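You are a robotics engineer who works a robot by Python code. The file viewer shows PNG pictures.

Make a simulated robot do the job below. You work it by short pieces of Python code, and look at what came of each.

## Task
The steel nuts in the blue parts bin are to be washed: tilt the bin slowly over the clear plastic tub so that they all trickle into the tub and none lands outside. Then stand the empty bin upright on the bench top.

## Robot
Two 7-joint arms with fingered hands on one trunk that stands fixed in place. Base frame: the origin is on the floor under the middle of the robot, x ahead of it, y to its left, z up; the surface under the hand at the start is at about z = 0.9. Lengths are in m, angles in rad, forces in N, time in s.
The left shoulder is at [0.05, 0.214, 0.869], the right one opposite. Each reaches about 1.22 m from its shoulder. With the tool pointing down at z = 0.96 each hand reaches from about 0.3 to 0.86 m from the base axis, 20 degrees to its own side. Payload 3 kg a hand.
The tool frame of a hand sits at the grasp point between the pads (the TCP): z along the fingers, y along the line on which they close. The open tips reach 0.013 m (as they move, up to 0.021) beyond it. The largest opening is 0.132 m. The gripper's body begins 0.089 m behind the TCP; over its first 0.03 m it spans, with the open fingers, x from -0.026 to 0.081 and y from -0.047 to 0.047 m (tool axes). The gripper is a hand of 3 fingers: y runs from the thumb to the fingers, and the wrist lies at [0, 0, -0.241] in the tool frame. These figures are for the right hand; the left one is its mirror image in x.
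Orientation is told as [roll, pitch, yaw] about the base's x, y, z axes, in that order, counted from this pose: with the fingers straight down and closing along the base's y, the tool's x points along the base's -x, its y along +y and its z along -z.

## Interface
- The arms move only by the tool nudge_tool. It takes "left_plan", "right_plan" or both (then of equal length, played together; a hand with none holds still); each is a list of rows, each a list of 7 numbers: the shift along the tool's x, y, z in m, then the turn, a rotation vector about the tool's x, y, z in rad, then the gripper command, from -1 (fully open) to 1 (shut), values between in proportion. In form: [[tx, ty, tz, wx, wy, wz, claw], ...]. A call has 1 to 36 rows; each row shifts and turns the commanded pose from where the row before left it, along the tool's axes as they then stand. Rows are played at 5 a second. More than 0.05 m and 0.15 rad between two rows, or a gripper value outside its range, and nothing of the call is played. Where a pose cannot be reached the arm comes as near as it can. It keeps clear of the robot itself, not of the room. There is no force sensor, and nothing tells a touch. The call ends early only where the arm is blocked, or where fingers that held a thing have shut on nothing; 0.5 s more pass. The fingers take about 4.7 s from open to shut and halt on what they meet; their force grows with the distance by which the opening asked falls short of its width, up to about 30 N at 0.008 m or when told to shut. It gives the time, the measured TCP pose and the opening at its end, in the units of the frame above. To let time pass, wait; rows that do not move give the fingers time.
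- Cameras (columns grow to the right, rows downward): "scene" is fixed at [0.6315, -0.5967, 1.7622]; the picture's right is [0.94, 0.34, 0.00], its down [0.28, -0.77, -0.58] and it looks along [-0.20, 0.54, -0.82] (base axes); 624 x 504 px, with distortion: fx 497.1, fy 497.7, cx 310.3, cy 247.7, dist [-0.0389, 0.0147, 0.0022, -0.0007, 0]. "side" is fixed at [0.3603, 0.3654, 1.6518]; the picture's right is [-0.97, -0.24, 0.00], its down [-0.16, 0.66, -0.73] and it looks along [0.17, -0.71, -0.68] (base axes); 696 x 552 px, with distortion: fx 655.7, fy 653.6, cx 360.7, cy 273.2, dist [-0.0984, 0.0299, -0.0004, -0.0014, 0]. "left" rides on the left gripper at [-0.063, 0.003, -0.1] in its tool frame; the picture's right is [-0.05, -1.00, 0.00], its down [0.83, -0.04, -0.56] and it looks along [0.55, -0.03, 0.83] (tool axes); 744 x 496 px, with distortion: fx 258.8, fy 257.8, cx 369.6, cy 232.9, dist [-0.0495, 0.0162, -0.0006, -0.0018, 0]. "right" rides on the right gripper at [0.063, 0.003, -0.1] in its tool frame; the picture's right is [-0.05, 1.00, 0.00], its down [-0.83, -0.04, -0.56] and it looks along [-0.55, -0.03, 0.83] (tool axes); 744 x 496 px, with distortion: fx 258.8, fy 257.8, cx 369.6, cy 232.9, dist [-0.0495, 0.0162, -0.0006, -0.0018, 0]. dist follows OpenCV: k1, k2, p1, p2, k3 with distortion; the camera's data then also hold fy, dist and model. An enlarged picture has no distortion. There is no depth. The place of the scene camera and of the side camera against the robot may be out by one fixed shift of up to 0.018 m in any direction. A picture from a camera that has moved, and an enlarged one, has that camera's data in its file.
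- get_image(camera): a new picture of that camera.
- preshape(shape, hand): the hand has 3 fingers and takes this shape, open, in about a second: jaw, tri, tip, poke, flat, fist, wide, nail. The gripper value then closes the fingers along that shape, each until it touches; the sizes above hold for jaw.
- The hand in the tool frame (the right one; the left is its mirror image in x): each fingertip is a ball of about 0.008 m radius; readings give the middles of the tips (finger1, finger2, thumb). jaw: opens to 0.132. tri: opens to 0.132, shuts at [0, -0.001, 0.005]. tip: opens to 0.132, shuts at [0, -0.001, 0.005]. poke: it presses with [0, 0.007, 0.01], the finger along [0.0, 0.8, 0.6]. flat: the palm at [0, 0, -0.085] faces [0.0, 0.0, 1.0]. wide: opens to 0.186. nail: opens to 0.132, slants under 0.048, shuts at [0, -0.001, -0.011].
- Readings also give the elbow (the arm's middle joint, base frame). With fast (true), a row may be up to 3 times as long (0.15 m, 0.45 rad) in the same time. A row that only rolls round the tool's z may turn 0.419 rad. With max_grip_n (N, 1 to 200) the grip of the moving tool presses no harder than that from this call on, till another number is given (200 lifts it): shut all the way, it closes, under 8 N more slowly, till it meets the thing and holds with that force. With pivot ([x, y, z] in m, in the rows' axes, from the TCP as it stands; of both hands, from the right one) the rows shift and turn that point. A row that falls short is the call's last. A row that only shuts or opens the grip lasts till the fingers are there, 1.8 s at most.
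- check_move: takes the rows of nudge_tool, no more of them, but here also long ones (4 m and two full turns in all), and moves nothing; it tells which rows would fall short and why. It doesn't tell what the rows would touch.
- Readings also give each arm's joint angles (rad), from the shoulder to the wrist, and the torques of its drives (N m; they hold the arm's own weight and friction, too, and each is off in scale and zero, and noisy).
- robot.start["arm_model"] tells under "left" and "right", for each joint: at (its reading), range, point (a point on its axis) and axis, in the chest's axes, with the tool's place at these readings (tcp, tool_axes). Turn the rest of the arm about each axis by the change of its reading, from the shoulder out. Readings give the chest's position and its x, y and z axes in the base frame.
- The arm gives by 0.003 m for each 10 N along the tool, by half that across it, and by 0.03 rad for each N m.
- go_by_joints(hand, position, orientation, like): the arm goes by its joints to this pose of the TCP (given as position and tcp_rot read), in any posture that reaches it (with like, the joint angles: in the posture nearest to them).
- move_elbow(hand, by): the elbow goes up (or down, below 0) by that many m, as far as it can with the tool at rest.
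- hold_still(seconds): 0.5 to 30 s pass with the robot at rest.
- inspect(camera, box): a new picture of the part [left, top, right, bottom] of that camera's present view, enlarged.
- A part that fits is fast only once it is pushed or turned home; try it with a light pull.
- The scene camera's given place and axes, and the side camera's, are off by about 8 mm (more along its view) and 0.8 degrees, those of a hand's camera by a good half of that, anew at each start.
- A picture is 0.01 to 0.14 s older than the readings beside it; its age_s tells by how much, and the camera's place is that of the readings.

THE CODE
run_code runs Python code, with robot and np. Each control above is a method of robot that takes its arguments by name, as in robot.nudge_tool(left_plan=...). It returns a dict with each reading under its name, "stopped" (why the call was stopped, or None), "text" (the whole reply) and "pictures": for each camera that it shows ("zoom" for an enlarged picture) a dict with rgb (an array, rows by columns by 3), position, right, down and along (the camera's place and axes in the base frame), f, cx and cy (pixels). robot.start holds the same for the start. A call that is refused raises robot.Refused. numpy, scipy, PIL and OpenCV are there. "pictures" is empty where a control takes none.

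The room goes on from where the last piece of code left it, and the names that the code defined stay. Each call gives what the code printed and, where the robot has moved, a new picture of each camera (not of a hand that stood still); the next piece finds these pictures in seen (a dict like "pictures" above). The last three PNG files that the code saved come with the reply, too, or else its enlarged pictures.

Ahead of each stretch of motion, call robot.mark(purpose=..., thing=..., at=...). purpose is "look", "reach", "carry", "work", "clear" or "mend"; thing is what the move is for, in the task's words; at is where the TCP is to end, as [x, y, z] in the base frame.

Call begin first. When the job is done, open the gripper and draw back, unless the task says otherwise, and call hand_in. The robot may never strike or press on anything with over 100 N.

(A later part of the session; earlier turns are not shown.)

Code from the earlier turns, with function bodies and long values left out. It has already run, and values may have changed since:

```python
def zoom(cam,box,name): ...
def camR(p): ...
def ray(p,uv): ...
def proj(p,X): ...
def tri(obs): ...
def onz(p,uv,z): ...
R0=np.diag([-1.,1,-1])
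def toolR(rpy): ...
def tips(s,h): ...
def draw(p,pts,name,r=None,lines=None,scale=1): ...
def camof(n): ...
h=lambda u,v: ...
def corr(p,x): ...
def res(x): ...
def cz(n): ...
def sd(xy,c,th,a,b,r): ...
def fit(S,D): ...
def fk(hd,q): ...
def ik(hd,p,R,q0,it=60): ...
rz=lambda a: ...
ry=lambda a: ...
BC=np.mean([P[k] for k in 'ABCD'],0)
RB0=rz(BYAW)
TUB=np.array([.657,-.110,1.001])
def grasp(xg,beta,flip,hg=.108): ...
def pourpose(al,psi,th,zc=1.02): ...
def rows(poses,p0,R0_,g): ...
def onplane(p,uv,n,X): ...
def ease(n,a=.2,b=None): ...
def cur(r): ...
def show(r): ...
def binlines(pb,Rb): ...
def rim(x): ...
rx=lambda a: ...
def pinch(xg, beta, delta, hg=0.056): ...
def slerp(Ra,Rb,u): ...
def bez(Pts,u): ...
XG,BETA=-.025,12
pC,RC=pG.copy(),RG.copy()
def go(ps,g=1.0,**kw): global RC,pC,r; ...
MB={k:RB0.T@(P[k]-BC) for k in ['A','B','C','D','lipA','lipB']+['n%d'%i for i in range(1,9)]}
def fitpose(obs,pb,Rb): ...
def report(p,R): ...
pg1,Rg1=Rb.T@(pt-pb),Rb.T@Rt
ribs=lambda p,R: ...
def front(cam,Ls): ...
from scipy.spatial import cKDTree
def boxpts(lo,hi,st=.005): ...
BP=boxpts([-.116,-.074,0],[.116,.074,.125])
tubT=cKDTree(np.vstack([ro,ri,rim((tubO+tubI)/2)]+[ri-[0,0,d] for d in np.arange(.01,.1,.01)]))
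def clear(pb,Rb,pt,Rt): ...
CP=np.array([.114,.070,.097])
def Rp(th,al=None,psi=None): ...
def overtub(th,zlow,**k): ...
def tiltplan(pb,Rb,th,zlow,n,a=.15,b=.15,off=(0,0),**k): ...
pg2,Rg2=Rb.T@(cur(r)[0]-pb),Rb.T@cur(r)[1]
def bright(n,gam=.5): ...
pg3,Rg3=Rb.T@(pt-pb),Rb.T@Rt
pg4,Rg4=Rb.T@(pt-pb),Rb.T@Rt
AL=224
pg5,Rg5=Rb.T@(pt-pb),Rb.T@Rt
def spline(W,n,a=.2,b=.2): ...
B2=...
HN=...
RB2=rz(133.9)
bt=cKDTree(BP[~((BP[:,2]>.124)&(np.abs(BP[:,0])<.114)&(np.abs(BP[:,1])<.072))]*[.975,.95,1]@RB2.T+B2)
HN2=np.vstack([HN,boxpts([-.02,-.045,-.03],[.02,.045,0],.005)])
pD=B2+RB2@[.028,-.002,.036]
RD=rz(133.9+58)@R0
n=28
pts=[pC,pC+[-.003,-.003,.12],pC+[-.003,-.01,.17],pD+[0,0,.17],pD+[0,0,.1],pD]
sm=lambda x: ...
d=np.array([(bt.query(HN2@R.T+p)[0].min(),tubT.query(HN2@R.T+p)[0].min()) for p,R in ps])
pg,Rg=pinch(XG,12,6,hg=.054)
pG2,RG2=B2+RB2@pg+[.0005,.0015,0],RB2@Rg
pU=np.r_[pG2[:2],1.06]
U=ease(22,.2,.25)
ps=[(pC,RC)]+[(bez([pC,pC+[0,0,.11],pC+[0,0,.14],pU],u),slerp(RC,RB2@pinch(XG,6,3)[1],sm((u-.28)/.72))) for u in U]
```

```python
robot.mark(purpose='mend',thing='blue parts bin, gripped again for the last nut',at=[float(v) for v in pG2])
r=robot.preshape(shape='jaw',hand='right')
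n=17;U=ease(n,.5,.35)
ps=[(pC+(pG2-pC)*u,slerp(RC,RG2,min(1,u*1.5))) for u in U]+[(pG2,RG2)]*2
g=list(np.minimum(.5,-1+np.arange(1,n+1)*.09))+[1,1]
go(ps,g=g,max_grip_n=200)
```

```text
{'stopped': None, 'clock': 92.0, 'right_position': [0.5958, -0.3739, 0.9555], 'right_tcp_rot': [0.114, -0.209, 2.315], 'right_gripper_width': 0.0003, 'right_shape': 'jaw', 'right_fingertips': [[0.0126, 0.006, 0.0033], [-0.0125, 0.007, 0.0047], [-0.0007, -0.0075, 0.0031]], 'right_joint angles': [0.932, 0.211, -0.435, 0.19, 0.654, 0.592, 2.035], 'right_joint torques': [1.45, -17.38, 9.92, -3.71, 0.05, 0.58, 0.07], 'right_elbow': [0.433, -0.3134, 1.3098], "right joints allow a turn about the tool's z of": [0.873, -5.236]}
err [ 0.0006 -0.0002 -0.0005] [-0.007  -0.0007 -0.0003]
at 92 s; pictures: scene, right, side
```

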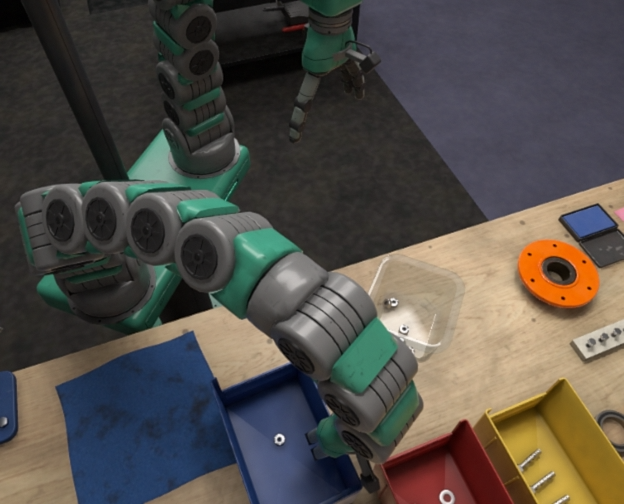

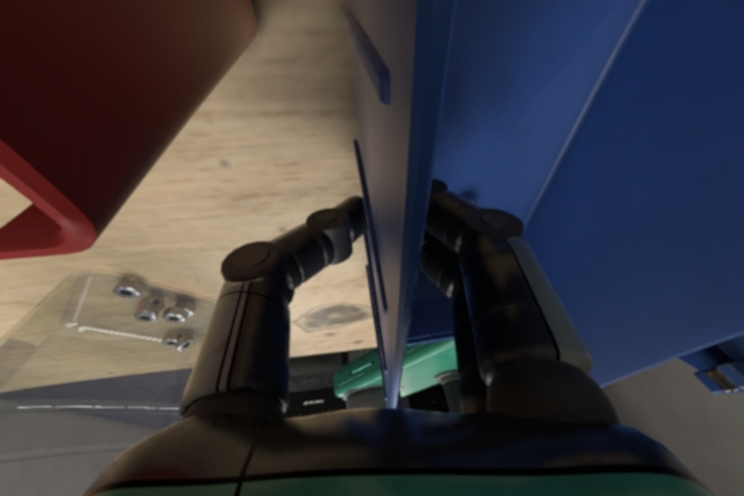

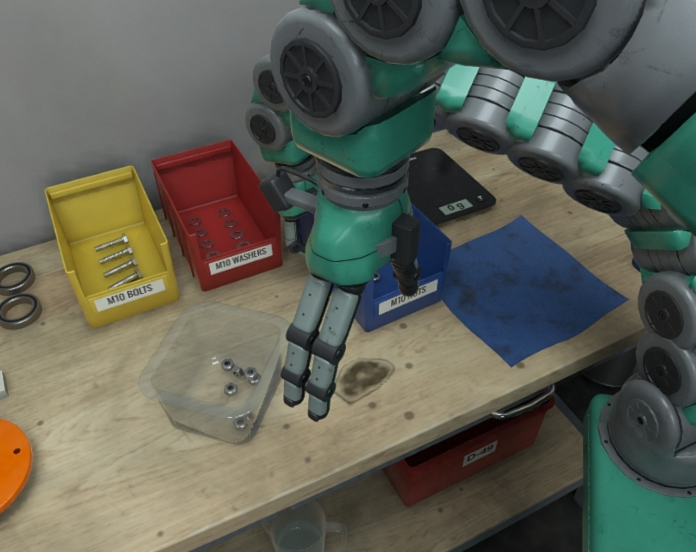

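```python
W=[(pC,RC),(pC+[-.008,-.002,.05],RC),(np.array([.568,-.335,1.11]),toolR([.03,-.03,2.42])),(np.array([.615,-.19,1.22]),toolR([-.3,.36,2.8])),(np.array([.692,-.085,1.24]),toolR([-1.138,.89,2.56]))]
ps=spline(W,36,.25,.3)
cl=np.array([np.min([clear(p-R@G.T@g_,R@G.T,p,R) for g_,G in[(pg1,Rg1)]+([(pg2,Rg2)] if i>12 else [])+([(pg3,Rg3)] if i>26 else [])],0) for i,(p,R) in enumerate(ps)])
print(cl[:,[0,1,3,4]].min(0),cl[:,1],np.linalg.norm(np.array(rows(ps,pC,RC,1))[:,3:6],axis=1).max())
if cl[:,[0,1,3,4]].min()>.011:
    robot.mark(purpose='mend',thing='blue parts bin with the last nut, over the clear plastic tub',at=[float(v) for v in ps[-1][0]])
    go(ps)
    zoom('scene',[355,185,565,365],'s_10');zoom('side',[60,100,300,380],'d_10')
```

```text
[0.025 0.02  0.133 0.014] [0.02  0.021 0.022 0.024 0.025 0.027 0.028 0.027 0.024 0.022 0.039 0.055 0.069 0.08  0.087 0.091 0.09  0.094   inf   inf   inf   inf   inf   inf
   inf   inf   inf   inf   inf   inf   inf   inf   inf   inf   inf   inf] 0.09582818286591671
{'stopped': None, 'clock': 99.5, 'right_position': [0.6916, -0.085, 1.2383], 'right_tcp_rot': [-1.129, 0.888, 2.566], 'right_gripper_width': 0.0003, 'right_shape': 'jaw', 'right_fingertips': [[0.012, 0.0078, 0.0047], [-0.0122, 0.0044, 0.0041], [-0.0007, -0.0075, 0.0031]], 'right_joint angles': [-0.07, 0.017, 0.295, 0.49, 1.175, 0.113, 0.281], 'right_joint torques': [1.06, -20.06, -1.67, -10.3, 0.98, 1.35, -0.05], 'right_elbow': [0.2515, -0.3283, 1.4027], "right joints allow a turn about the tool's z of": [2.793, -5.061]}
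err [-0.0004  0.     -0.0017] [-0.0043 -0.0043  0.0002]
s_10 (503, 624, 3) {'position': array([ 0.6315, -0.5967,  1.7622]), 'right': array([0.9398, 0.3418, 0.    ]), 'down': array([ 0.2792, -0.7678, -0.5767]), 'along': array([-0.1971,  0.542 , -0.817 ]), 'f': 1376.5, 'cx': -106.8, 'cy': 176.0, 'age_s': 0.042}
d_10 (549, 696, 3) {'position': array([0.3603, 0.3654, 1.6518]), 'right': array([-0.9719, -0.2353,  0.    ]), 'down': array([-0.1601,  0.6611, -0.733 ]), 'along': array([ 0.1725, -0.7124, -0.6802]), 'f': 1251.8, 'cx': 700.0, 'cy': 340.0, 'age_s': 0.026}
at 100 s; pictures: scene, right, side, s_10.png, d_10.png
```

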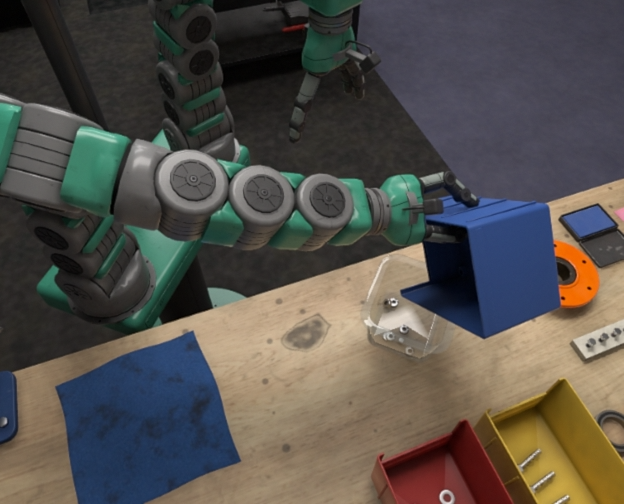

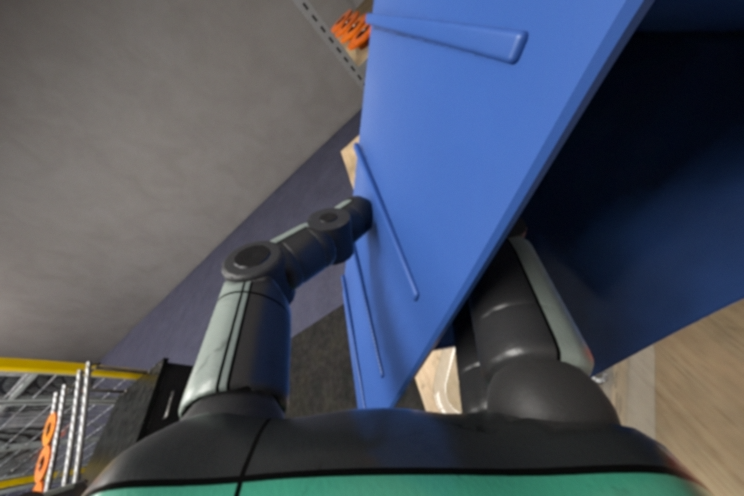

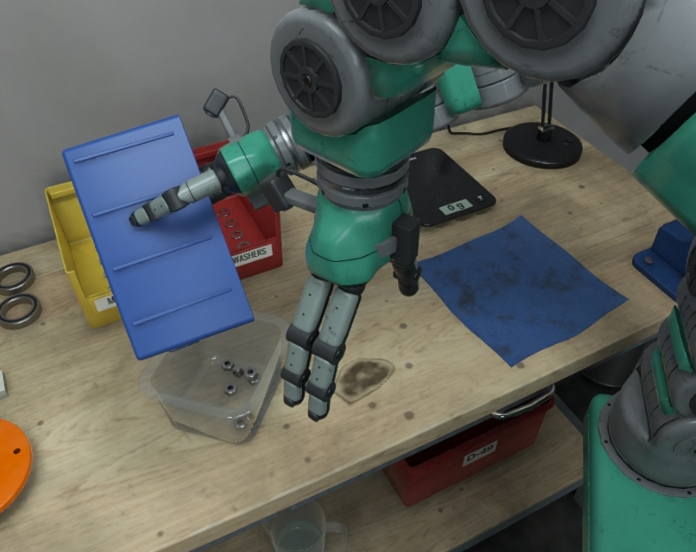

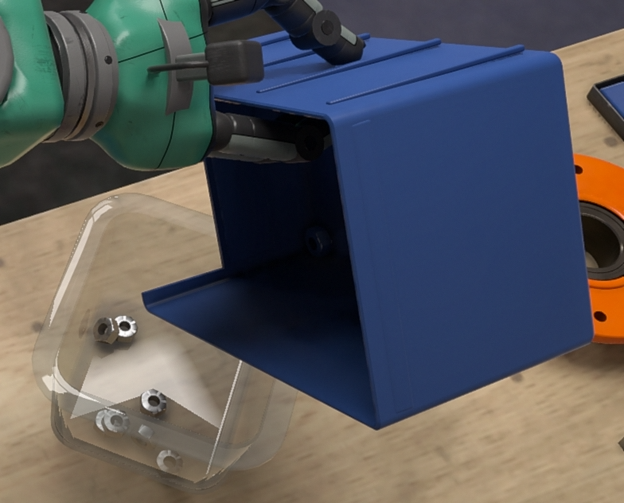

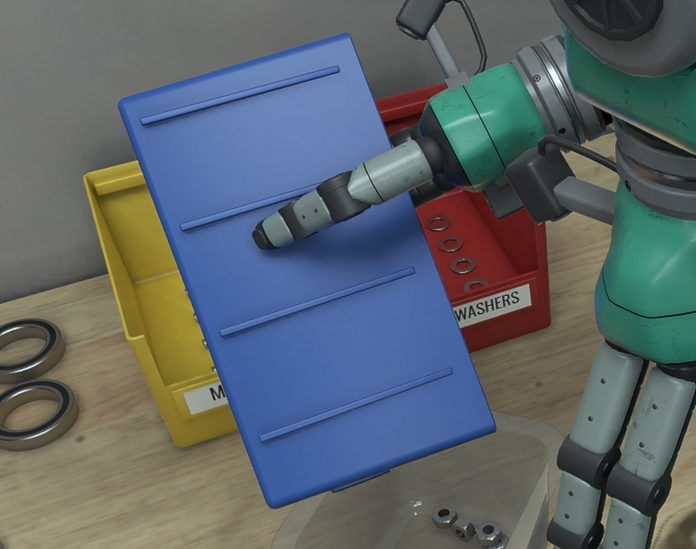

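```python
pt,Rt=cur(r);Rb=Rt@Rg3.T;pb=pt-Rb@pg3
pb,Rb=fitpose([('s_10','A',(145,309)),('s_10','C',(378,428)),('s_10','D',(329,118)),('s_10','lipA',(222,267)),('s_10','bD',(559,54)),('s_10','bC',(592,342)),
('d_10','B',(496,430)),('d_10','bB',(272,508)),('d_10','D',(348,34)),('d_10','bD',(119,101))],pb,Rb)
print(clear(pb,Rb,pt,Rt),rz(-AL)@(pb+Rb@MB['lipA']-TUB),rz(-AL)@(pb+Rb@MB['A']-TUB))
print('nut in bin',Rb.T@(onplane(cz('s_10'),(316,243),Rb[:,2],pb+Rb[:,2]*.011)-pb))
pg6,Rg6=Rb.T@(pt-pb),Rb.T@Rt
W=[(pC,RC)]
for th,G,zl in[(97,Rg4,1.02),(106,Rg5,1.003),(115,Rg5@rx(3),.994),(124,Rg5@rx(4),.988)]:
    R=Rp(th,al=224,psi=44);p=TUB+rz(AL)@[-.008,.006,0]-R@CP;p[2]+=zl-(BP@R.T+p)[:,2].min();W.append((p+R@pg6,R@G))
    print(th,W[-1][0],[clear(W[-1][0]-W[-1][1]@(G@rx(e)).T@pg6,W[-1][1]@(G@rx(e)).T,*W[-1])[0] for e in(-8,-4,0,4)],clear(p,R,*W[-1]))
```

```text
res [-0.7 -0.3  0.7 -1.1 -1.   0.2 -0.2  0.9  0.1  0.9  0.1 -0.7 -0.  -0.8 -0.9 -0.6  1.2  0.3 -0.6  0.8]
tcp in bin [-0.0233 -0.0703  0.0542] delta,-beta,twist [12.4353 -6.7374  9.9597]
tilt 87.96436293041451 psi 46.13508669404153 al 220.65827160345177 A [ 0.6321 -0.1346  1.0429] lipA [ 0.6706 -0.0937  1.0477]
[0.035   inf 0.134 0.198   inf 0.293] [-0.0211 -0.0022  0.0467] [0.035  0.0004 0.0419]
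nut in bin [0.0989 0.0589 0.011 ]
97 [ 0.6764 -0.0919  1.2275] [np.float64(0.033), np.float64(0.033), np.float64(0.031), np.float64(0.03)] [0.031   inf 0.118 0.142   inf 0.23 ]
106 [ 0.6537 -0.1138  1.2151] [np.float64(0.032), np.float64(0.031), np.float64(0.029), np.float64(0.027)] [0.029   inf 0.101 0.102   inf 0.155]
115 [ 0.6313 -0.1354  1.2055] [np.float64(0.035), np.float64(0.035), np.float64(0.032), np.float64(0.028)] [0.032   inf 0.092 0.08    inf 0.104]
124 [ 0.6096 -0.1563  1.1937] [np.float64(0.032), np.float64(0.029), np.float64(0.024), np.float64(0.019)] [0.024   inf 0.086 0.067 0.09  0.061]
at 100 s; pictures: none, as the robot has not moved
```

```python
ps=spline(W[:4],36,.1,.6)
robot.mark(purpose='mend',thing='last steel nut, poured from the blue parts bin into the clear plastic tub',at=[float(v) for v in ps[-1][0]])
go(ps)
zoom('side',[140,310,400,460],'d_11')
```

```text
{'stopped': None, 'clock': 107.0, 'right_position': [0.6302, -0.1364, 1.2042], 'right_tcp_rot': [-2.328, 0.902, 2.011], 'right_gripper_width': 0.0003, 'right_shape': 'jaw', 'right_fingertips': [[0.0124, 0.0068, 0.0033], [-0.0127, 0.0038, 0.0038], [0.0003, -0.0076, 0.0031]], 'right_joint angles': [0.209, 0.178, 0.485, 0.515, 1.164, 0.454, -0.52], 'right_joint torques': [1.35, -22.6, -1.26, -0.43, 1.61, 3.84, -0.11], 'right_elbow': [0.3222, -0.457, 1.2195], "right joints allow a turn about the tool's z of": [3.491, -2.443]}
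err [-0.0011 -0.001  -0.0013] [-0.0049 -0.0088  0.0006]
d_11 (549, 696, 3) {'position': array([0.3603, 0.3654, 1.6518]), 'right': array([-0.9719, -0.2353,  0.    ]), 'down': array([-0.1601,  0.6611, -0.733 ]), 'along': array([ 0.1725, -0.7124, -0.6802]), 'f': 1726.9, 'cx': 591.3, 'cy': -25.6, 'age_s': 0.035}
at 107 s; pictures: scene, right, side, d_11.png
```

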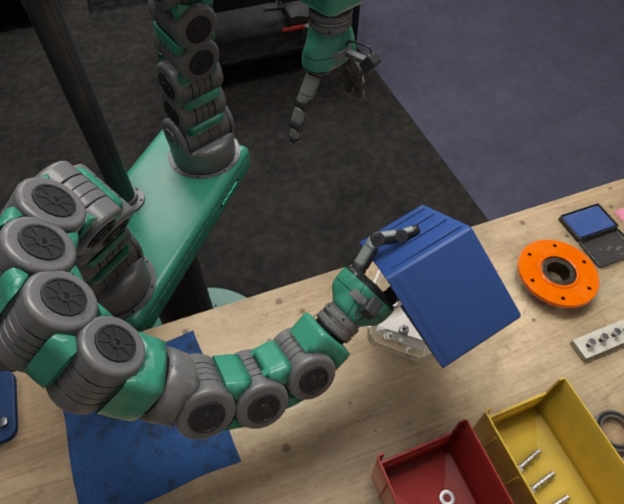

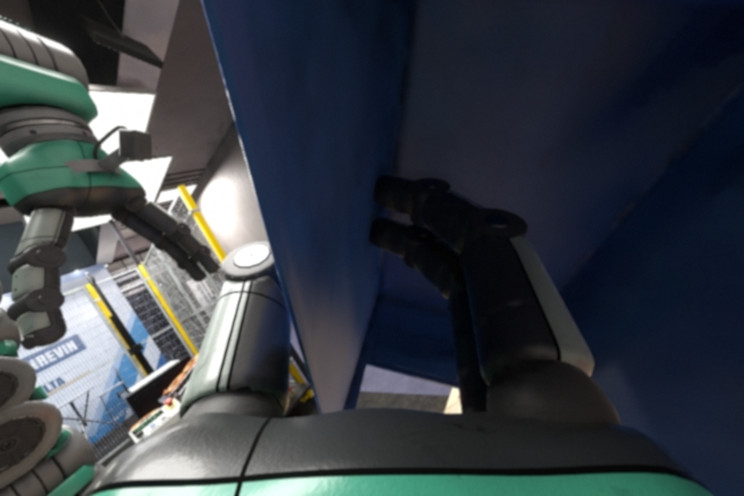

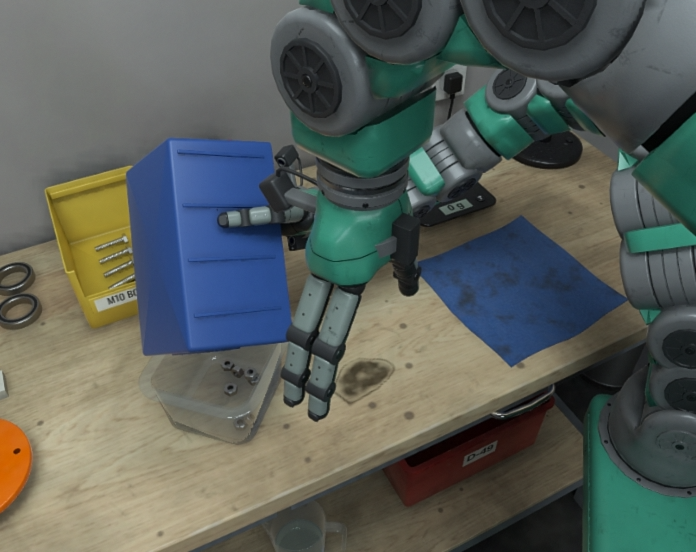

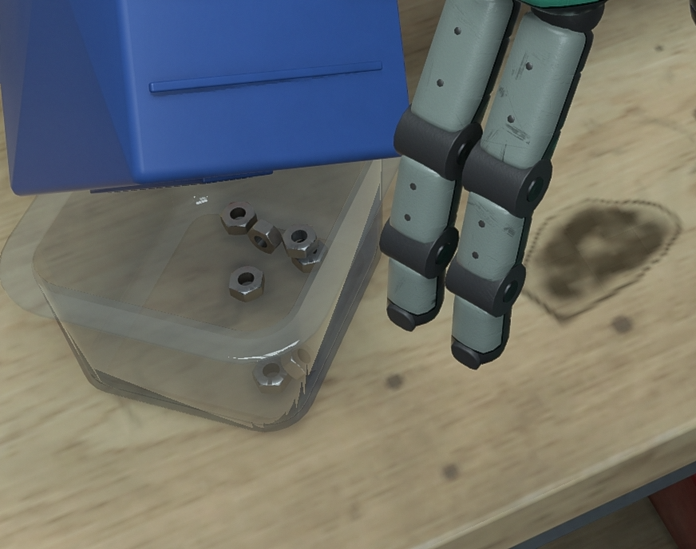

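```python
R=Rp(126,al=224,psi=44);p=TUB+rz(AL)@[-.009,.006,0]-R@CP;p[2]+=.987-(BP@R.T+p)[:,2].min()
pE,RE=p+R@pg6,R@Rg5@rx(4);print(clear(p,R,pE,RE))
robot.mark(purpose='mend',thing='last steel nut, poured from the blue parts bin into the clear plastic tub',at=[float(v) for v in pE])
go([(pC+(pE-pC)*u,slerp(RC,RE,u)) for u in ease(20,.15,.25)])
zoom('side',[140,310,400,460],'d_12')
```

```text
[0.023   inf 0.085 0.064 0.087 0.052]
{'stopped': None, 'clock': 111.1, 'right_position': [0.6051, -0.1608, 1.1902], 'right_tcp_rot': [-2.608, 0.817, 1.815], 'right_gripper_width': 0.0002, 'right_shape': 'jaw', 'right_fingertips': [[0.0124, 0.0068, 0.0033], [-0.012, 0.005, 0.004], [0.0003, -0.0076, 0.0031]], 'right_joint angles': [0.222, 0.225, 0.522, 0.511, 1.093, 0.532, -0.656], 'right_joint torques': [1.31, -21.48, -1.67, 1.17, 1.38, 3.54, -0.05], 'right_elbow': [0.3318, -0.4822, 1.1703], "right joints allow a turn about the tool's z of": [3.665, -2.269]}
err [-0.0006 -0.0007 -0.0005] [-0.0047 -0.0079  0.0078]
d_12 (549, 696, 3) {'position': array([0.3603, 0.3654, 1.6518]), 'right': array([-0.9719, -0.2353,  0.    ]), 'down': array([-0.1601,  0.6611, -0.733 ]), 'along': array([ 0.1725, -0.7124, -0.6802]), 'f': 1726.9, 'cx': 591.3, 'cy': -25.6, 'age_s': 0.021}
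at 111 s; pictures: scene, right, side, d_12.png
```

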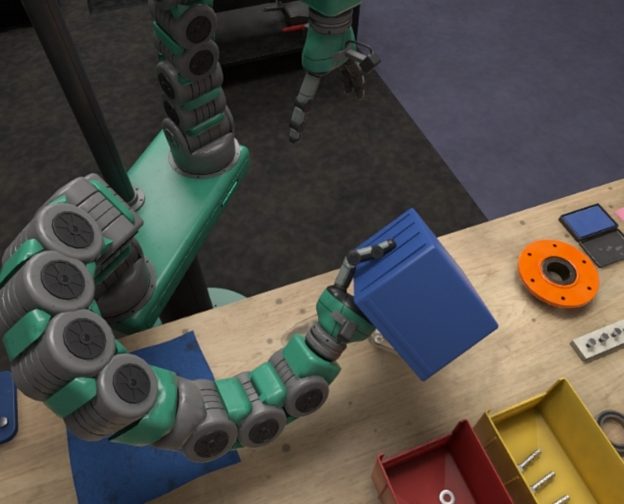

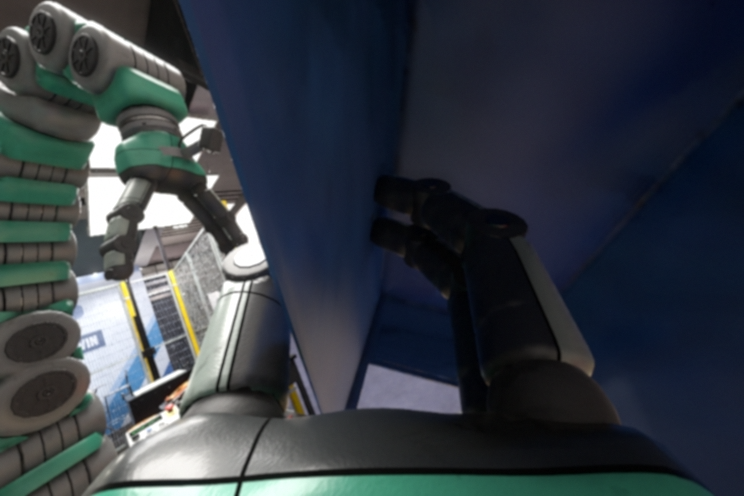

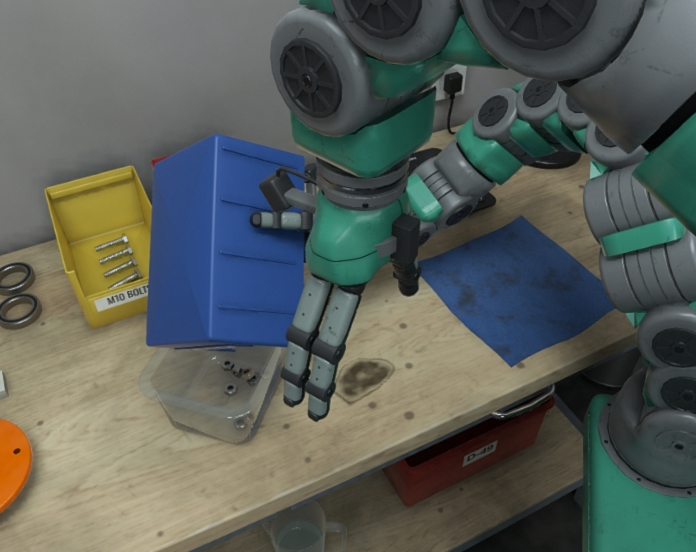

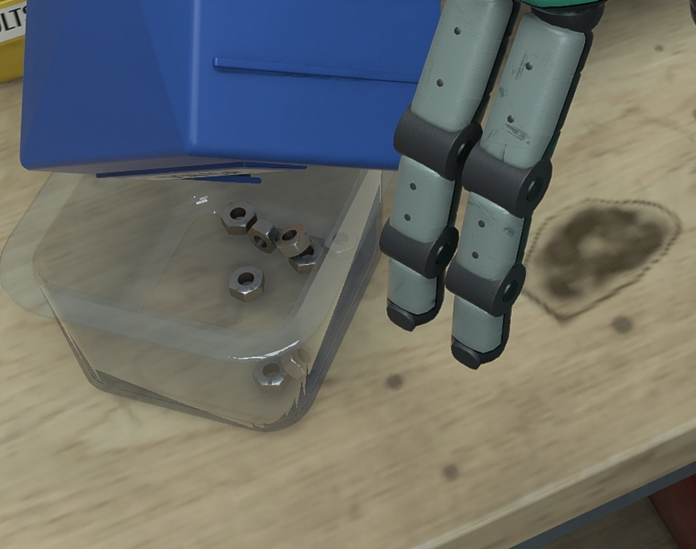

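```python
zoom('side',[200,345,300,445],'d_13');print(onz(cz('d_12'),(335,243),.912))
```

```text
d_13 (549, 696, 3) {'position': array([0.3603, 0.3654, 1.6518]), 'right': array([-0.9719, -0.2353,  0.    ]), 'down': array([-0.1601,  0.6611, -0.733 ]), 'along': array([ 0.1725, -0.7124, -0.6802]), 'f': 3519.3, 'cx': 947.2, 'cy': -387.5, 'age_s': 0.021}
[ 0.6214 -0.1587  0.912 ]
at 111 s; pictures: d_13.png
```

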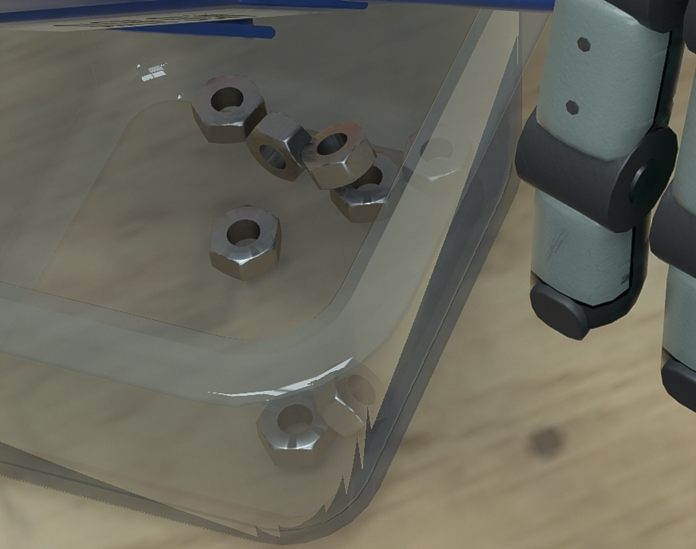

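```python
pgS,RgS=pinch(-.024,12,9,hg=.0535);pgS[1]=-.0705
pS,RS=BC+RB0@pgS,RB0@RgS
W=[(pC,RC),(np.array([.655,-.128,1.238]),toolR([-2.036,.929,2.243])),(np.array([.655,-.135,1.245]),toolR([-1.138,.89,2.522])),(np.array([.575,-.25,1.205]),toolR([-.3,.36,2.62])),(np.array([.545,-.29,1.10]),toolR([.05,-.05,2.3])),(pS+RB0@[0,.012,.045],RS)]
ps=spline(W,36,.15,.22)
cl=np.array([np.min([clear(p-R@G.T@g_,R@G.T,p,R) for g_,G in([(pg5,Rg5@rx(4)),(pg5,Rg5)] if i<13 else [])+([(pg4,Rg4)] if 7<i<18 else [])+([(pg6,Rg6)] if 10<i<24 else [])+([(pg2,Rg2),(pg1,Rg1)] if i>14 else [])],0) for i,(p,R) in enumerate(ps)])
mr=np.linalg.norm(np.array(rows(ps,pC,RC,1))[:,3:6],axis=1).max();print(cl.min(0),mr)
if cl[:,[0,1,3,4,5]].min()>.018 and cl[:,2].min()>.008 and mr<.15:
    robot.mark(purpose='carry',thing='empty blue parts bin',at=[float(v) for v in pS])
    go(ps)
```

```text
[0.025 0.062 0.02  0.059 0.069 0.055] 0.14090913155898502
{'stopped': None, 'clock': 118.7, 'right_position': [0.5458, -0.2936, 1.0006], 'right_tcp_rot': [0.167, -0.201, 2.193], 'right_gripper_width': 0.0004, 'right_shape': 'jaw', 'right_fingertips': [[0.0124, 0.0068, 0.0033], [-0.0121, 0.0079, 0.0063], [0.0008, -0.0061, 0.0031]], 'right_joint angles': [0.908, 0.108, -0.506, 0.239, 0.895, 0.62, 2.101], 'right_joint torques': [1.02, -14.99, 12.67, -4.77, -0.08, 1.1, 0.01], 'right_elbow': [0.3918, -0.2137, 1.344], "right joints allow a turn about the tool's z of": [0.873, -5.061]}
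err [-0.0004 -0.0017  0.0001] [-0.0072  0.0063 -0.0025]
at 119 s; pictures: scene, right, side
```

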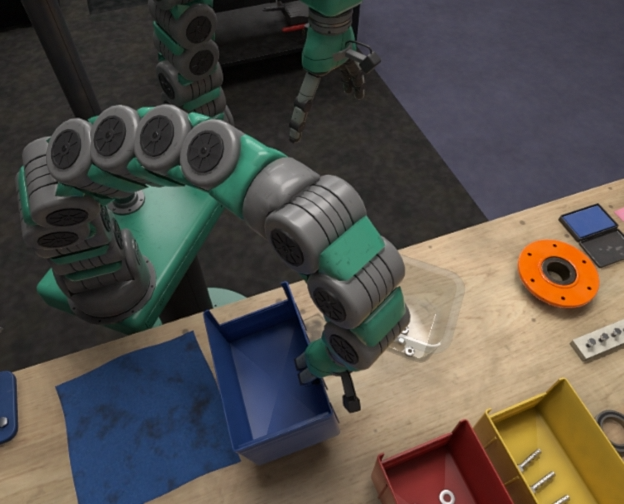

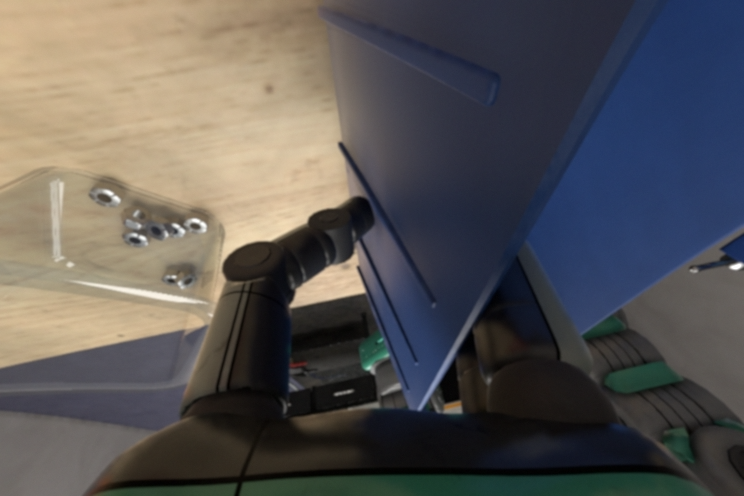

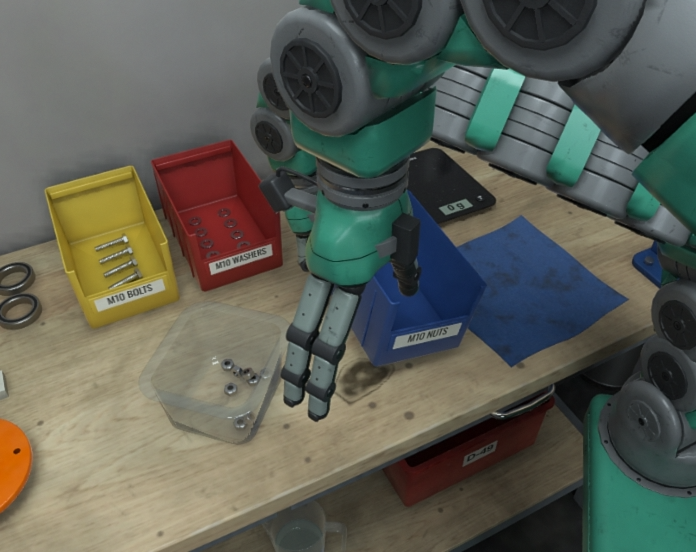

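```python
pS[2]=.9552
robot.mark(purpose='carry',thing='empty blue parts bin',at=[float(v) for v in pS])
ok=go([(bez([pC,pS+RB0@[0,.012,.022],pS],u),RS) for u in ease(10,.2,.5)])
if ok:
    pU=np.array([.50,-.32,1.19]);RU=RB0@pinch(XG,0,0)[1]
    robot.mark(purpose='clear',thing='empty blue parts bin',at=[float(v) for v in pU])
    n=20
    ps=[(pS,RS)]+[(bez([pS,pS+[0,0,.1],pS+[0,0,.18],pU],u),slerp(RS,RU,min(1,u*1.4))) for u in ease(n,.3,.4)]
    go(ps,g=[.55]+list(np.maximum(-1,.55-.085*np.arange(1,n+1))))
    zoom('scene',[345,245,485,370],'s_end');zoom('side',[125,290,305,455],'d_end');zoom('side',[290,190,490,410],'d_bend')
```

```text
{'stopped': None, 'clock': 121.1, 'right_position': [0.553, -0.2874, 0.9563], 'right_tcp_rot': [0.167, -0.202, 2.193], 'right_gripper_width': 0.0001, 'right_shape': 'jaw', 'right_fingertips': [[0.0121, 0.0065, 0.0037], [-0.0126, 0.0065, 0.0046], [-0.0003, -0.0067, 0.0029]], 'right_joint angles': [0.813, 0.136, -0.497, 0.264, 0.85, 0.578, 2.114], 'right_joint torques': [1.46, -16.59, 11.02, -4.3, 0.17, 0.1, 0.06], 'right_elbow': [0.4063, -0.2131, 1.3241], "right joints allow a turn about the tool's z of": [0.873, -5.236]}
err [-0.0028 -0.0028  0.0011] [-0.0072  0.0053 -0.0027]
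{'stopped': None, 'clock': 126.5, 'right_position': [0.5003, -0.3214, 1.1892], 'right_tcp_rot': [0.004, 0.003, 2.225], 'right_gripper_width': 0.132, 'right_shape': 'jaw', 'right_fingertips': [[0.012, 0.0738, 0.0054], [-0.012, 0.0734, 0.0045], [-0.0002, -0.0756, 0.0044]], 'right_joint angles': [0.911, 0.017, -0.342, 0.248, 0.749, 0.654, 1.96], 'right_joint torques': [1.5, -9.01, 8.54, -3.12, 0.18, -0.16, -0.03], 'right_elbow': [0.284, -0.1943, 1.4564], "right joints allow a turn about the tool's z of": [1.047, -5.411]}
err [ 0.0003 -0.0014 -0.0008] [-0.004   0.003  -0.0023]
s_end (503, 624, 3) {'position': array([ 0.6315, -0.5967,  1.7622]), 'right': array([0.9398, 0.3418, 0.    ]), 'down': array([ 0.2792, -0.7678, -0.5767]), 'along': array([-0.1971,  0.542 , -0.817 ]), 'f': 1992.5, 'cx': -110.0, 'cy': 11.2, 'age_s': 0.02}
d_end (549, 696, 3) {'position': array([0.3603, 0.3654, 1.6518]), 'right': array([-0.9719, -0.2353,  0.    ]), 'down': array([-0.1601,  0.6611, -0.733 ]), 'along': array([ 0.1725, -0.7124, -0.6802]), 'f': 2130.0, 'cx': 828.3, 'cy': -54.9, 'age_s': 0.038}
d_bend (549, 696, 3) {'position': array([0.3603, 0.3654, 1.6518]), 'right': array([-0.9719, -0.2353,  0.    ]), 'down': array([-0.1601,  0.6611, -0.733 ]), 'along': array([ 0.1725, -0.7124, -0.6802]), 'f': 1618.6, 'cx': 274.5, 'cy': 207.2, 'age_s': 0.038}
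at 127 s; pictures: scene, right, side, s_end.png, d_end.png, d_bend.png
```

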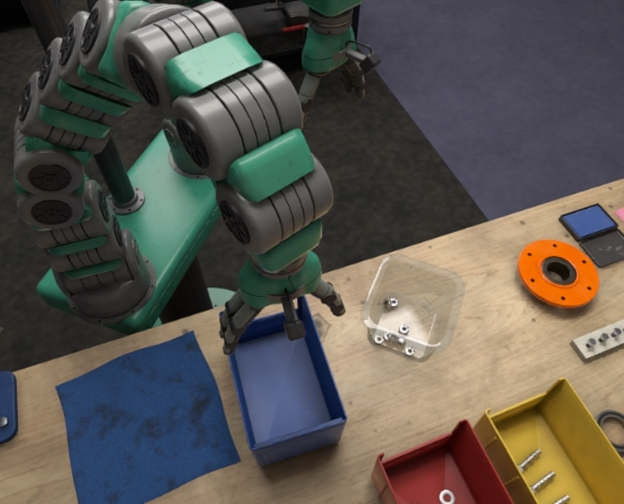

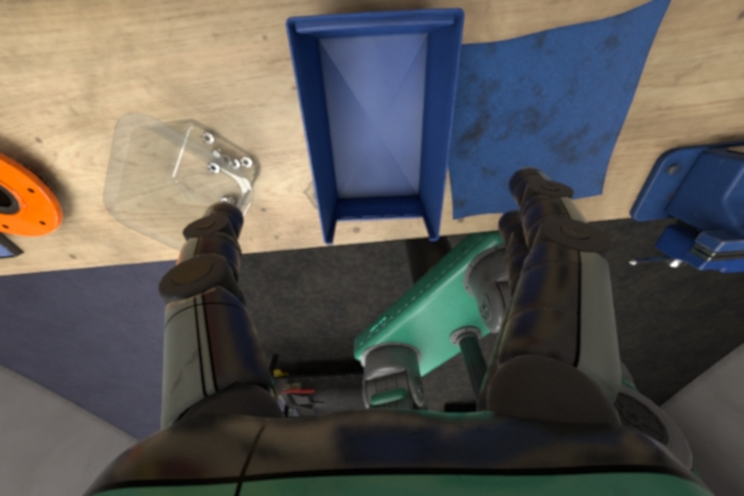

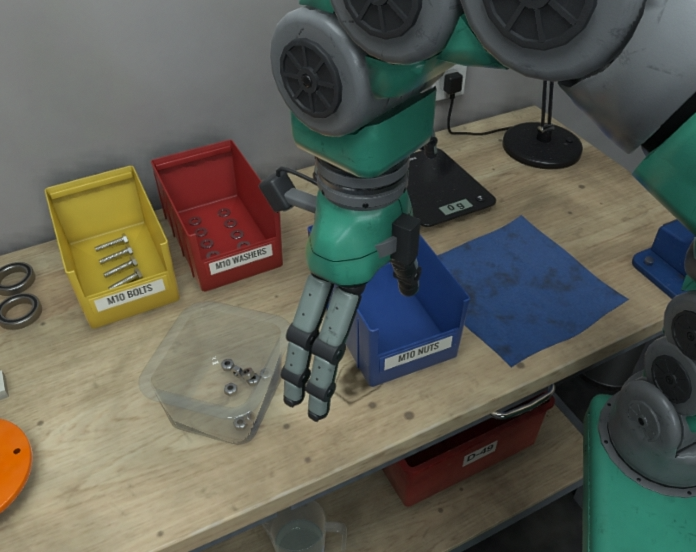

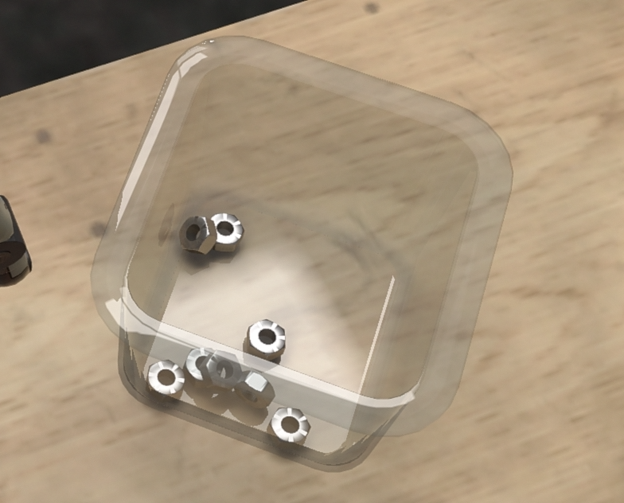

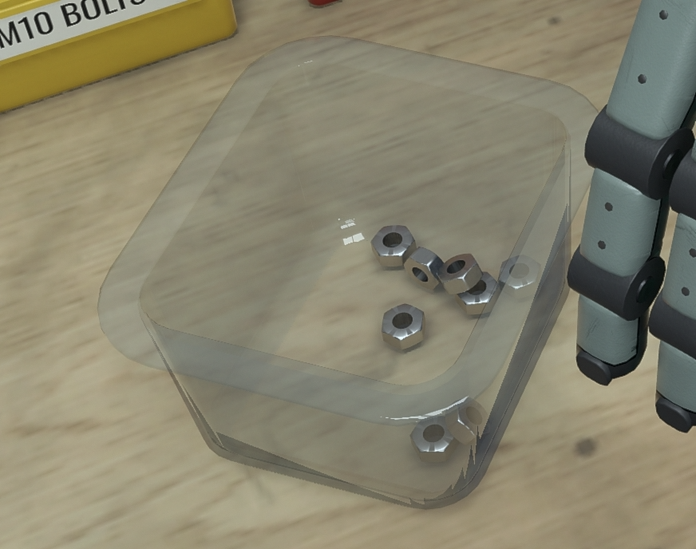

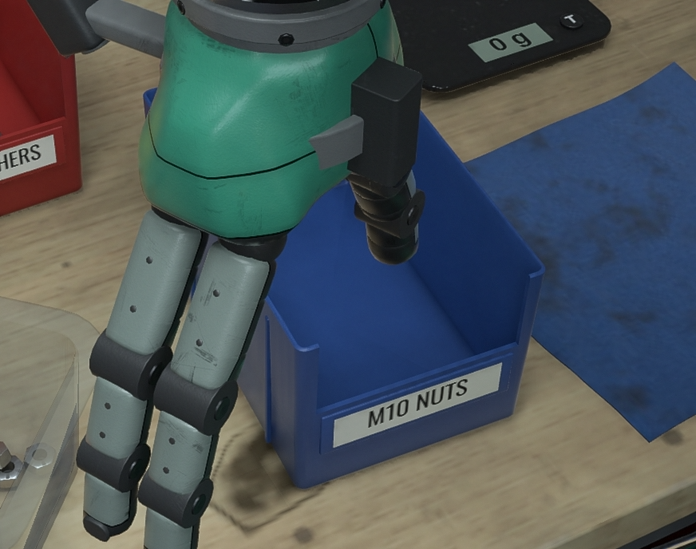

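Request:
hand_in()

```text
Handed in.
```

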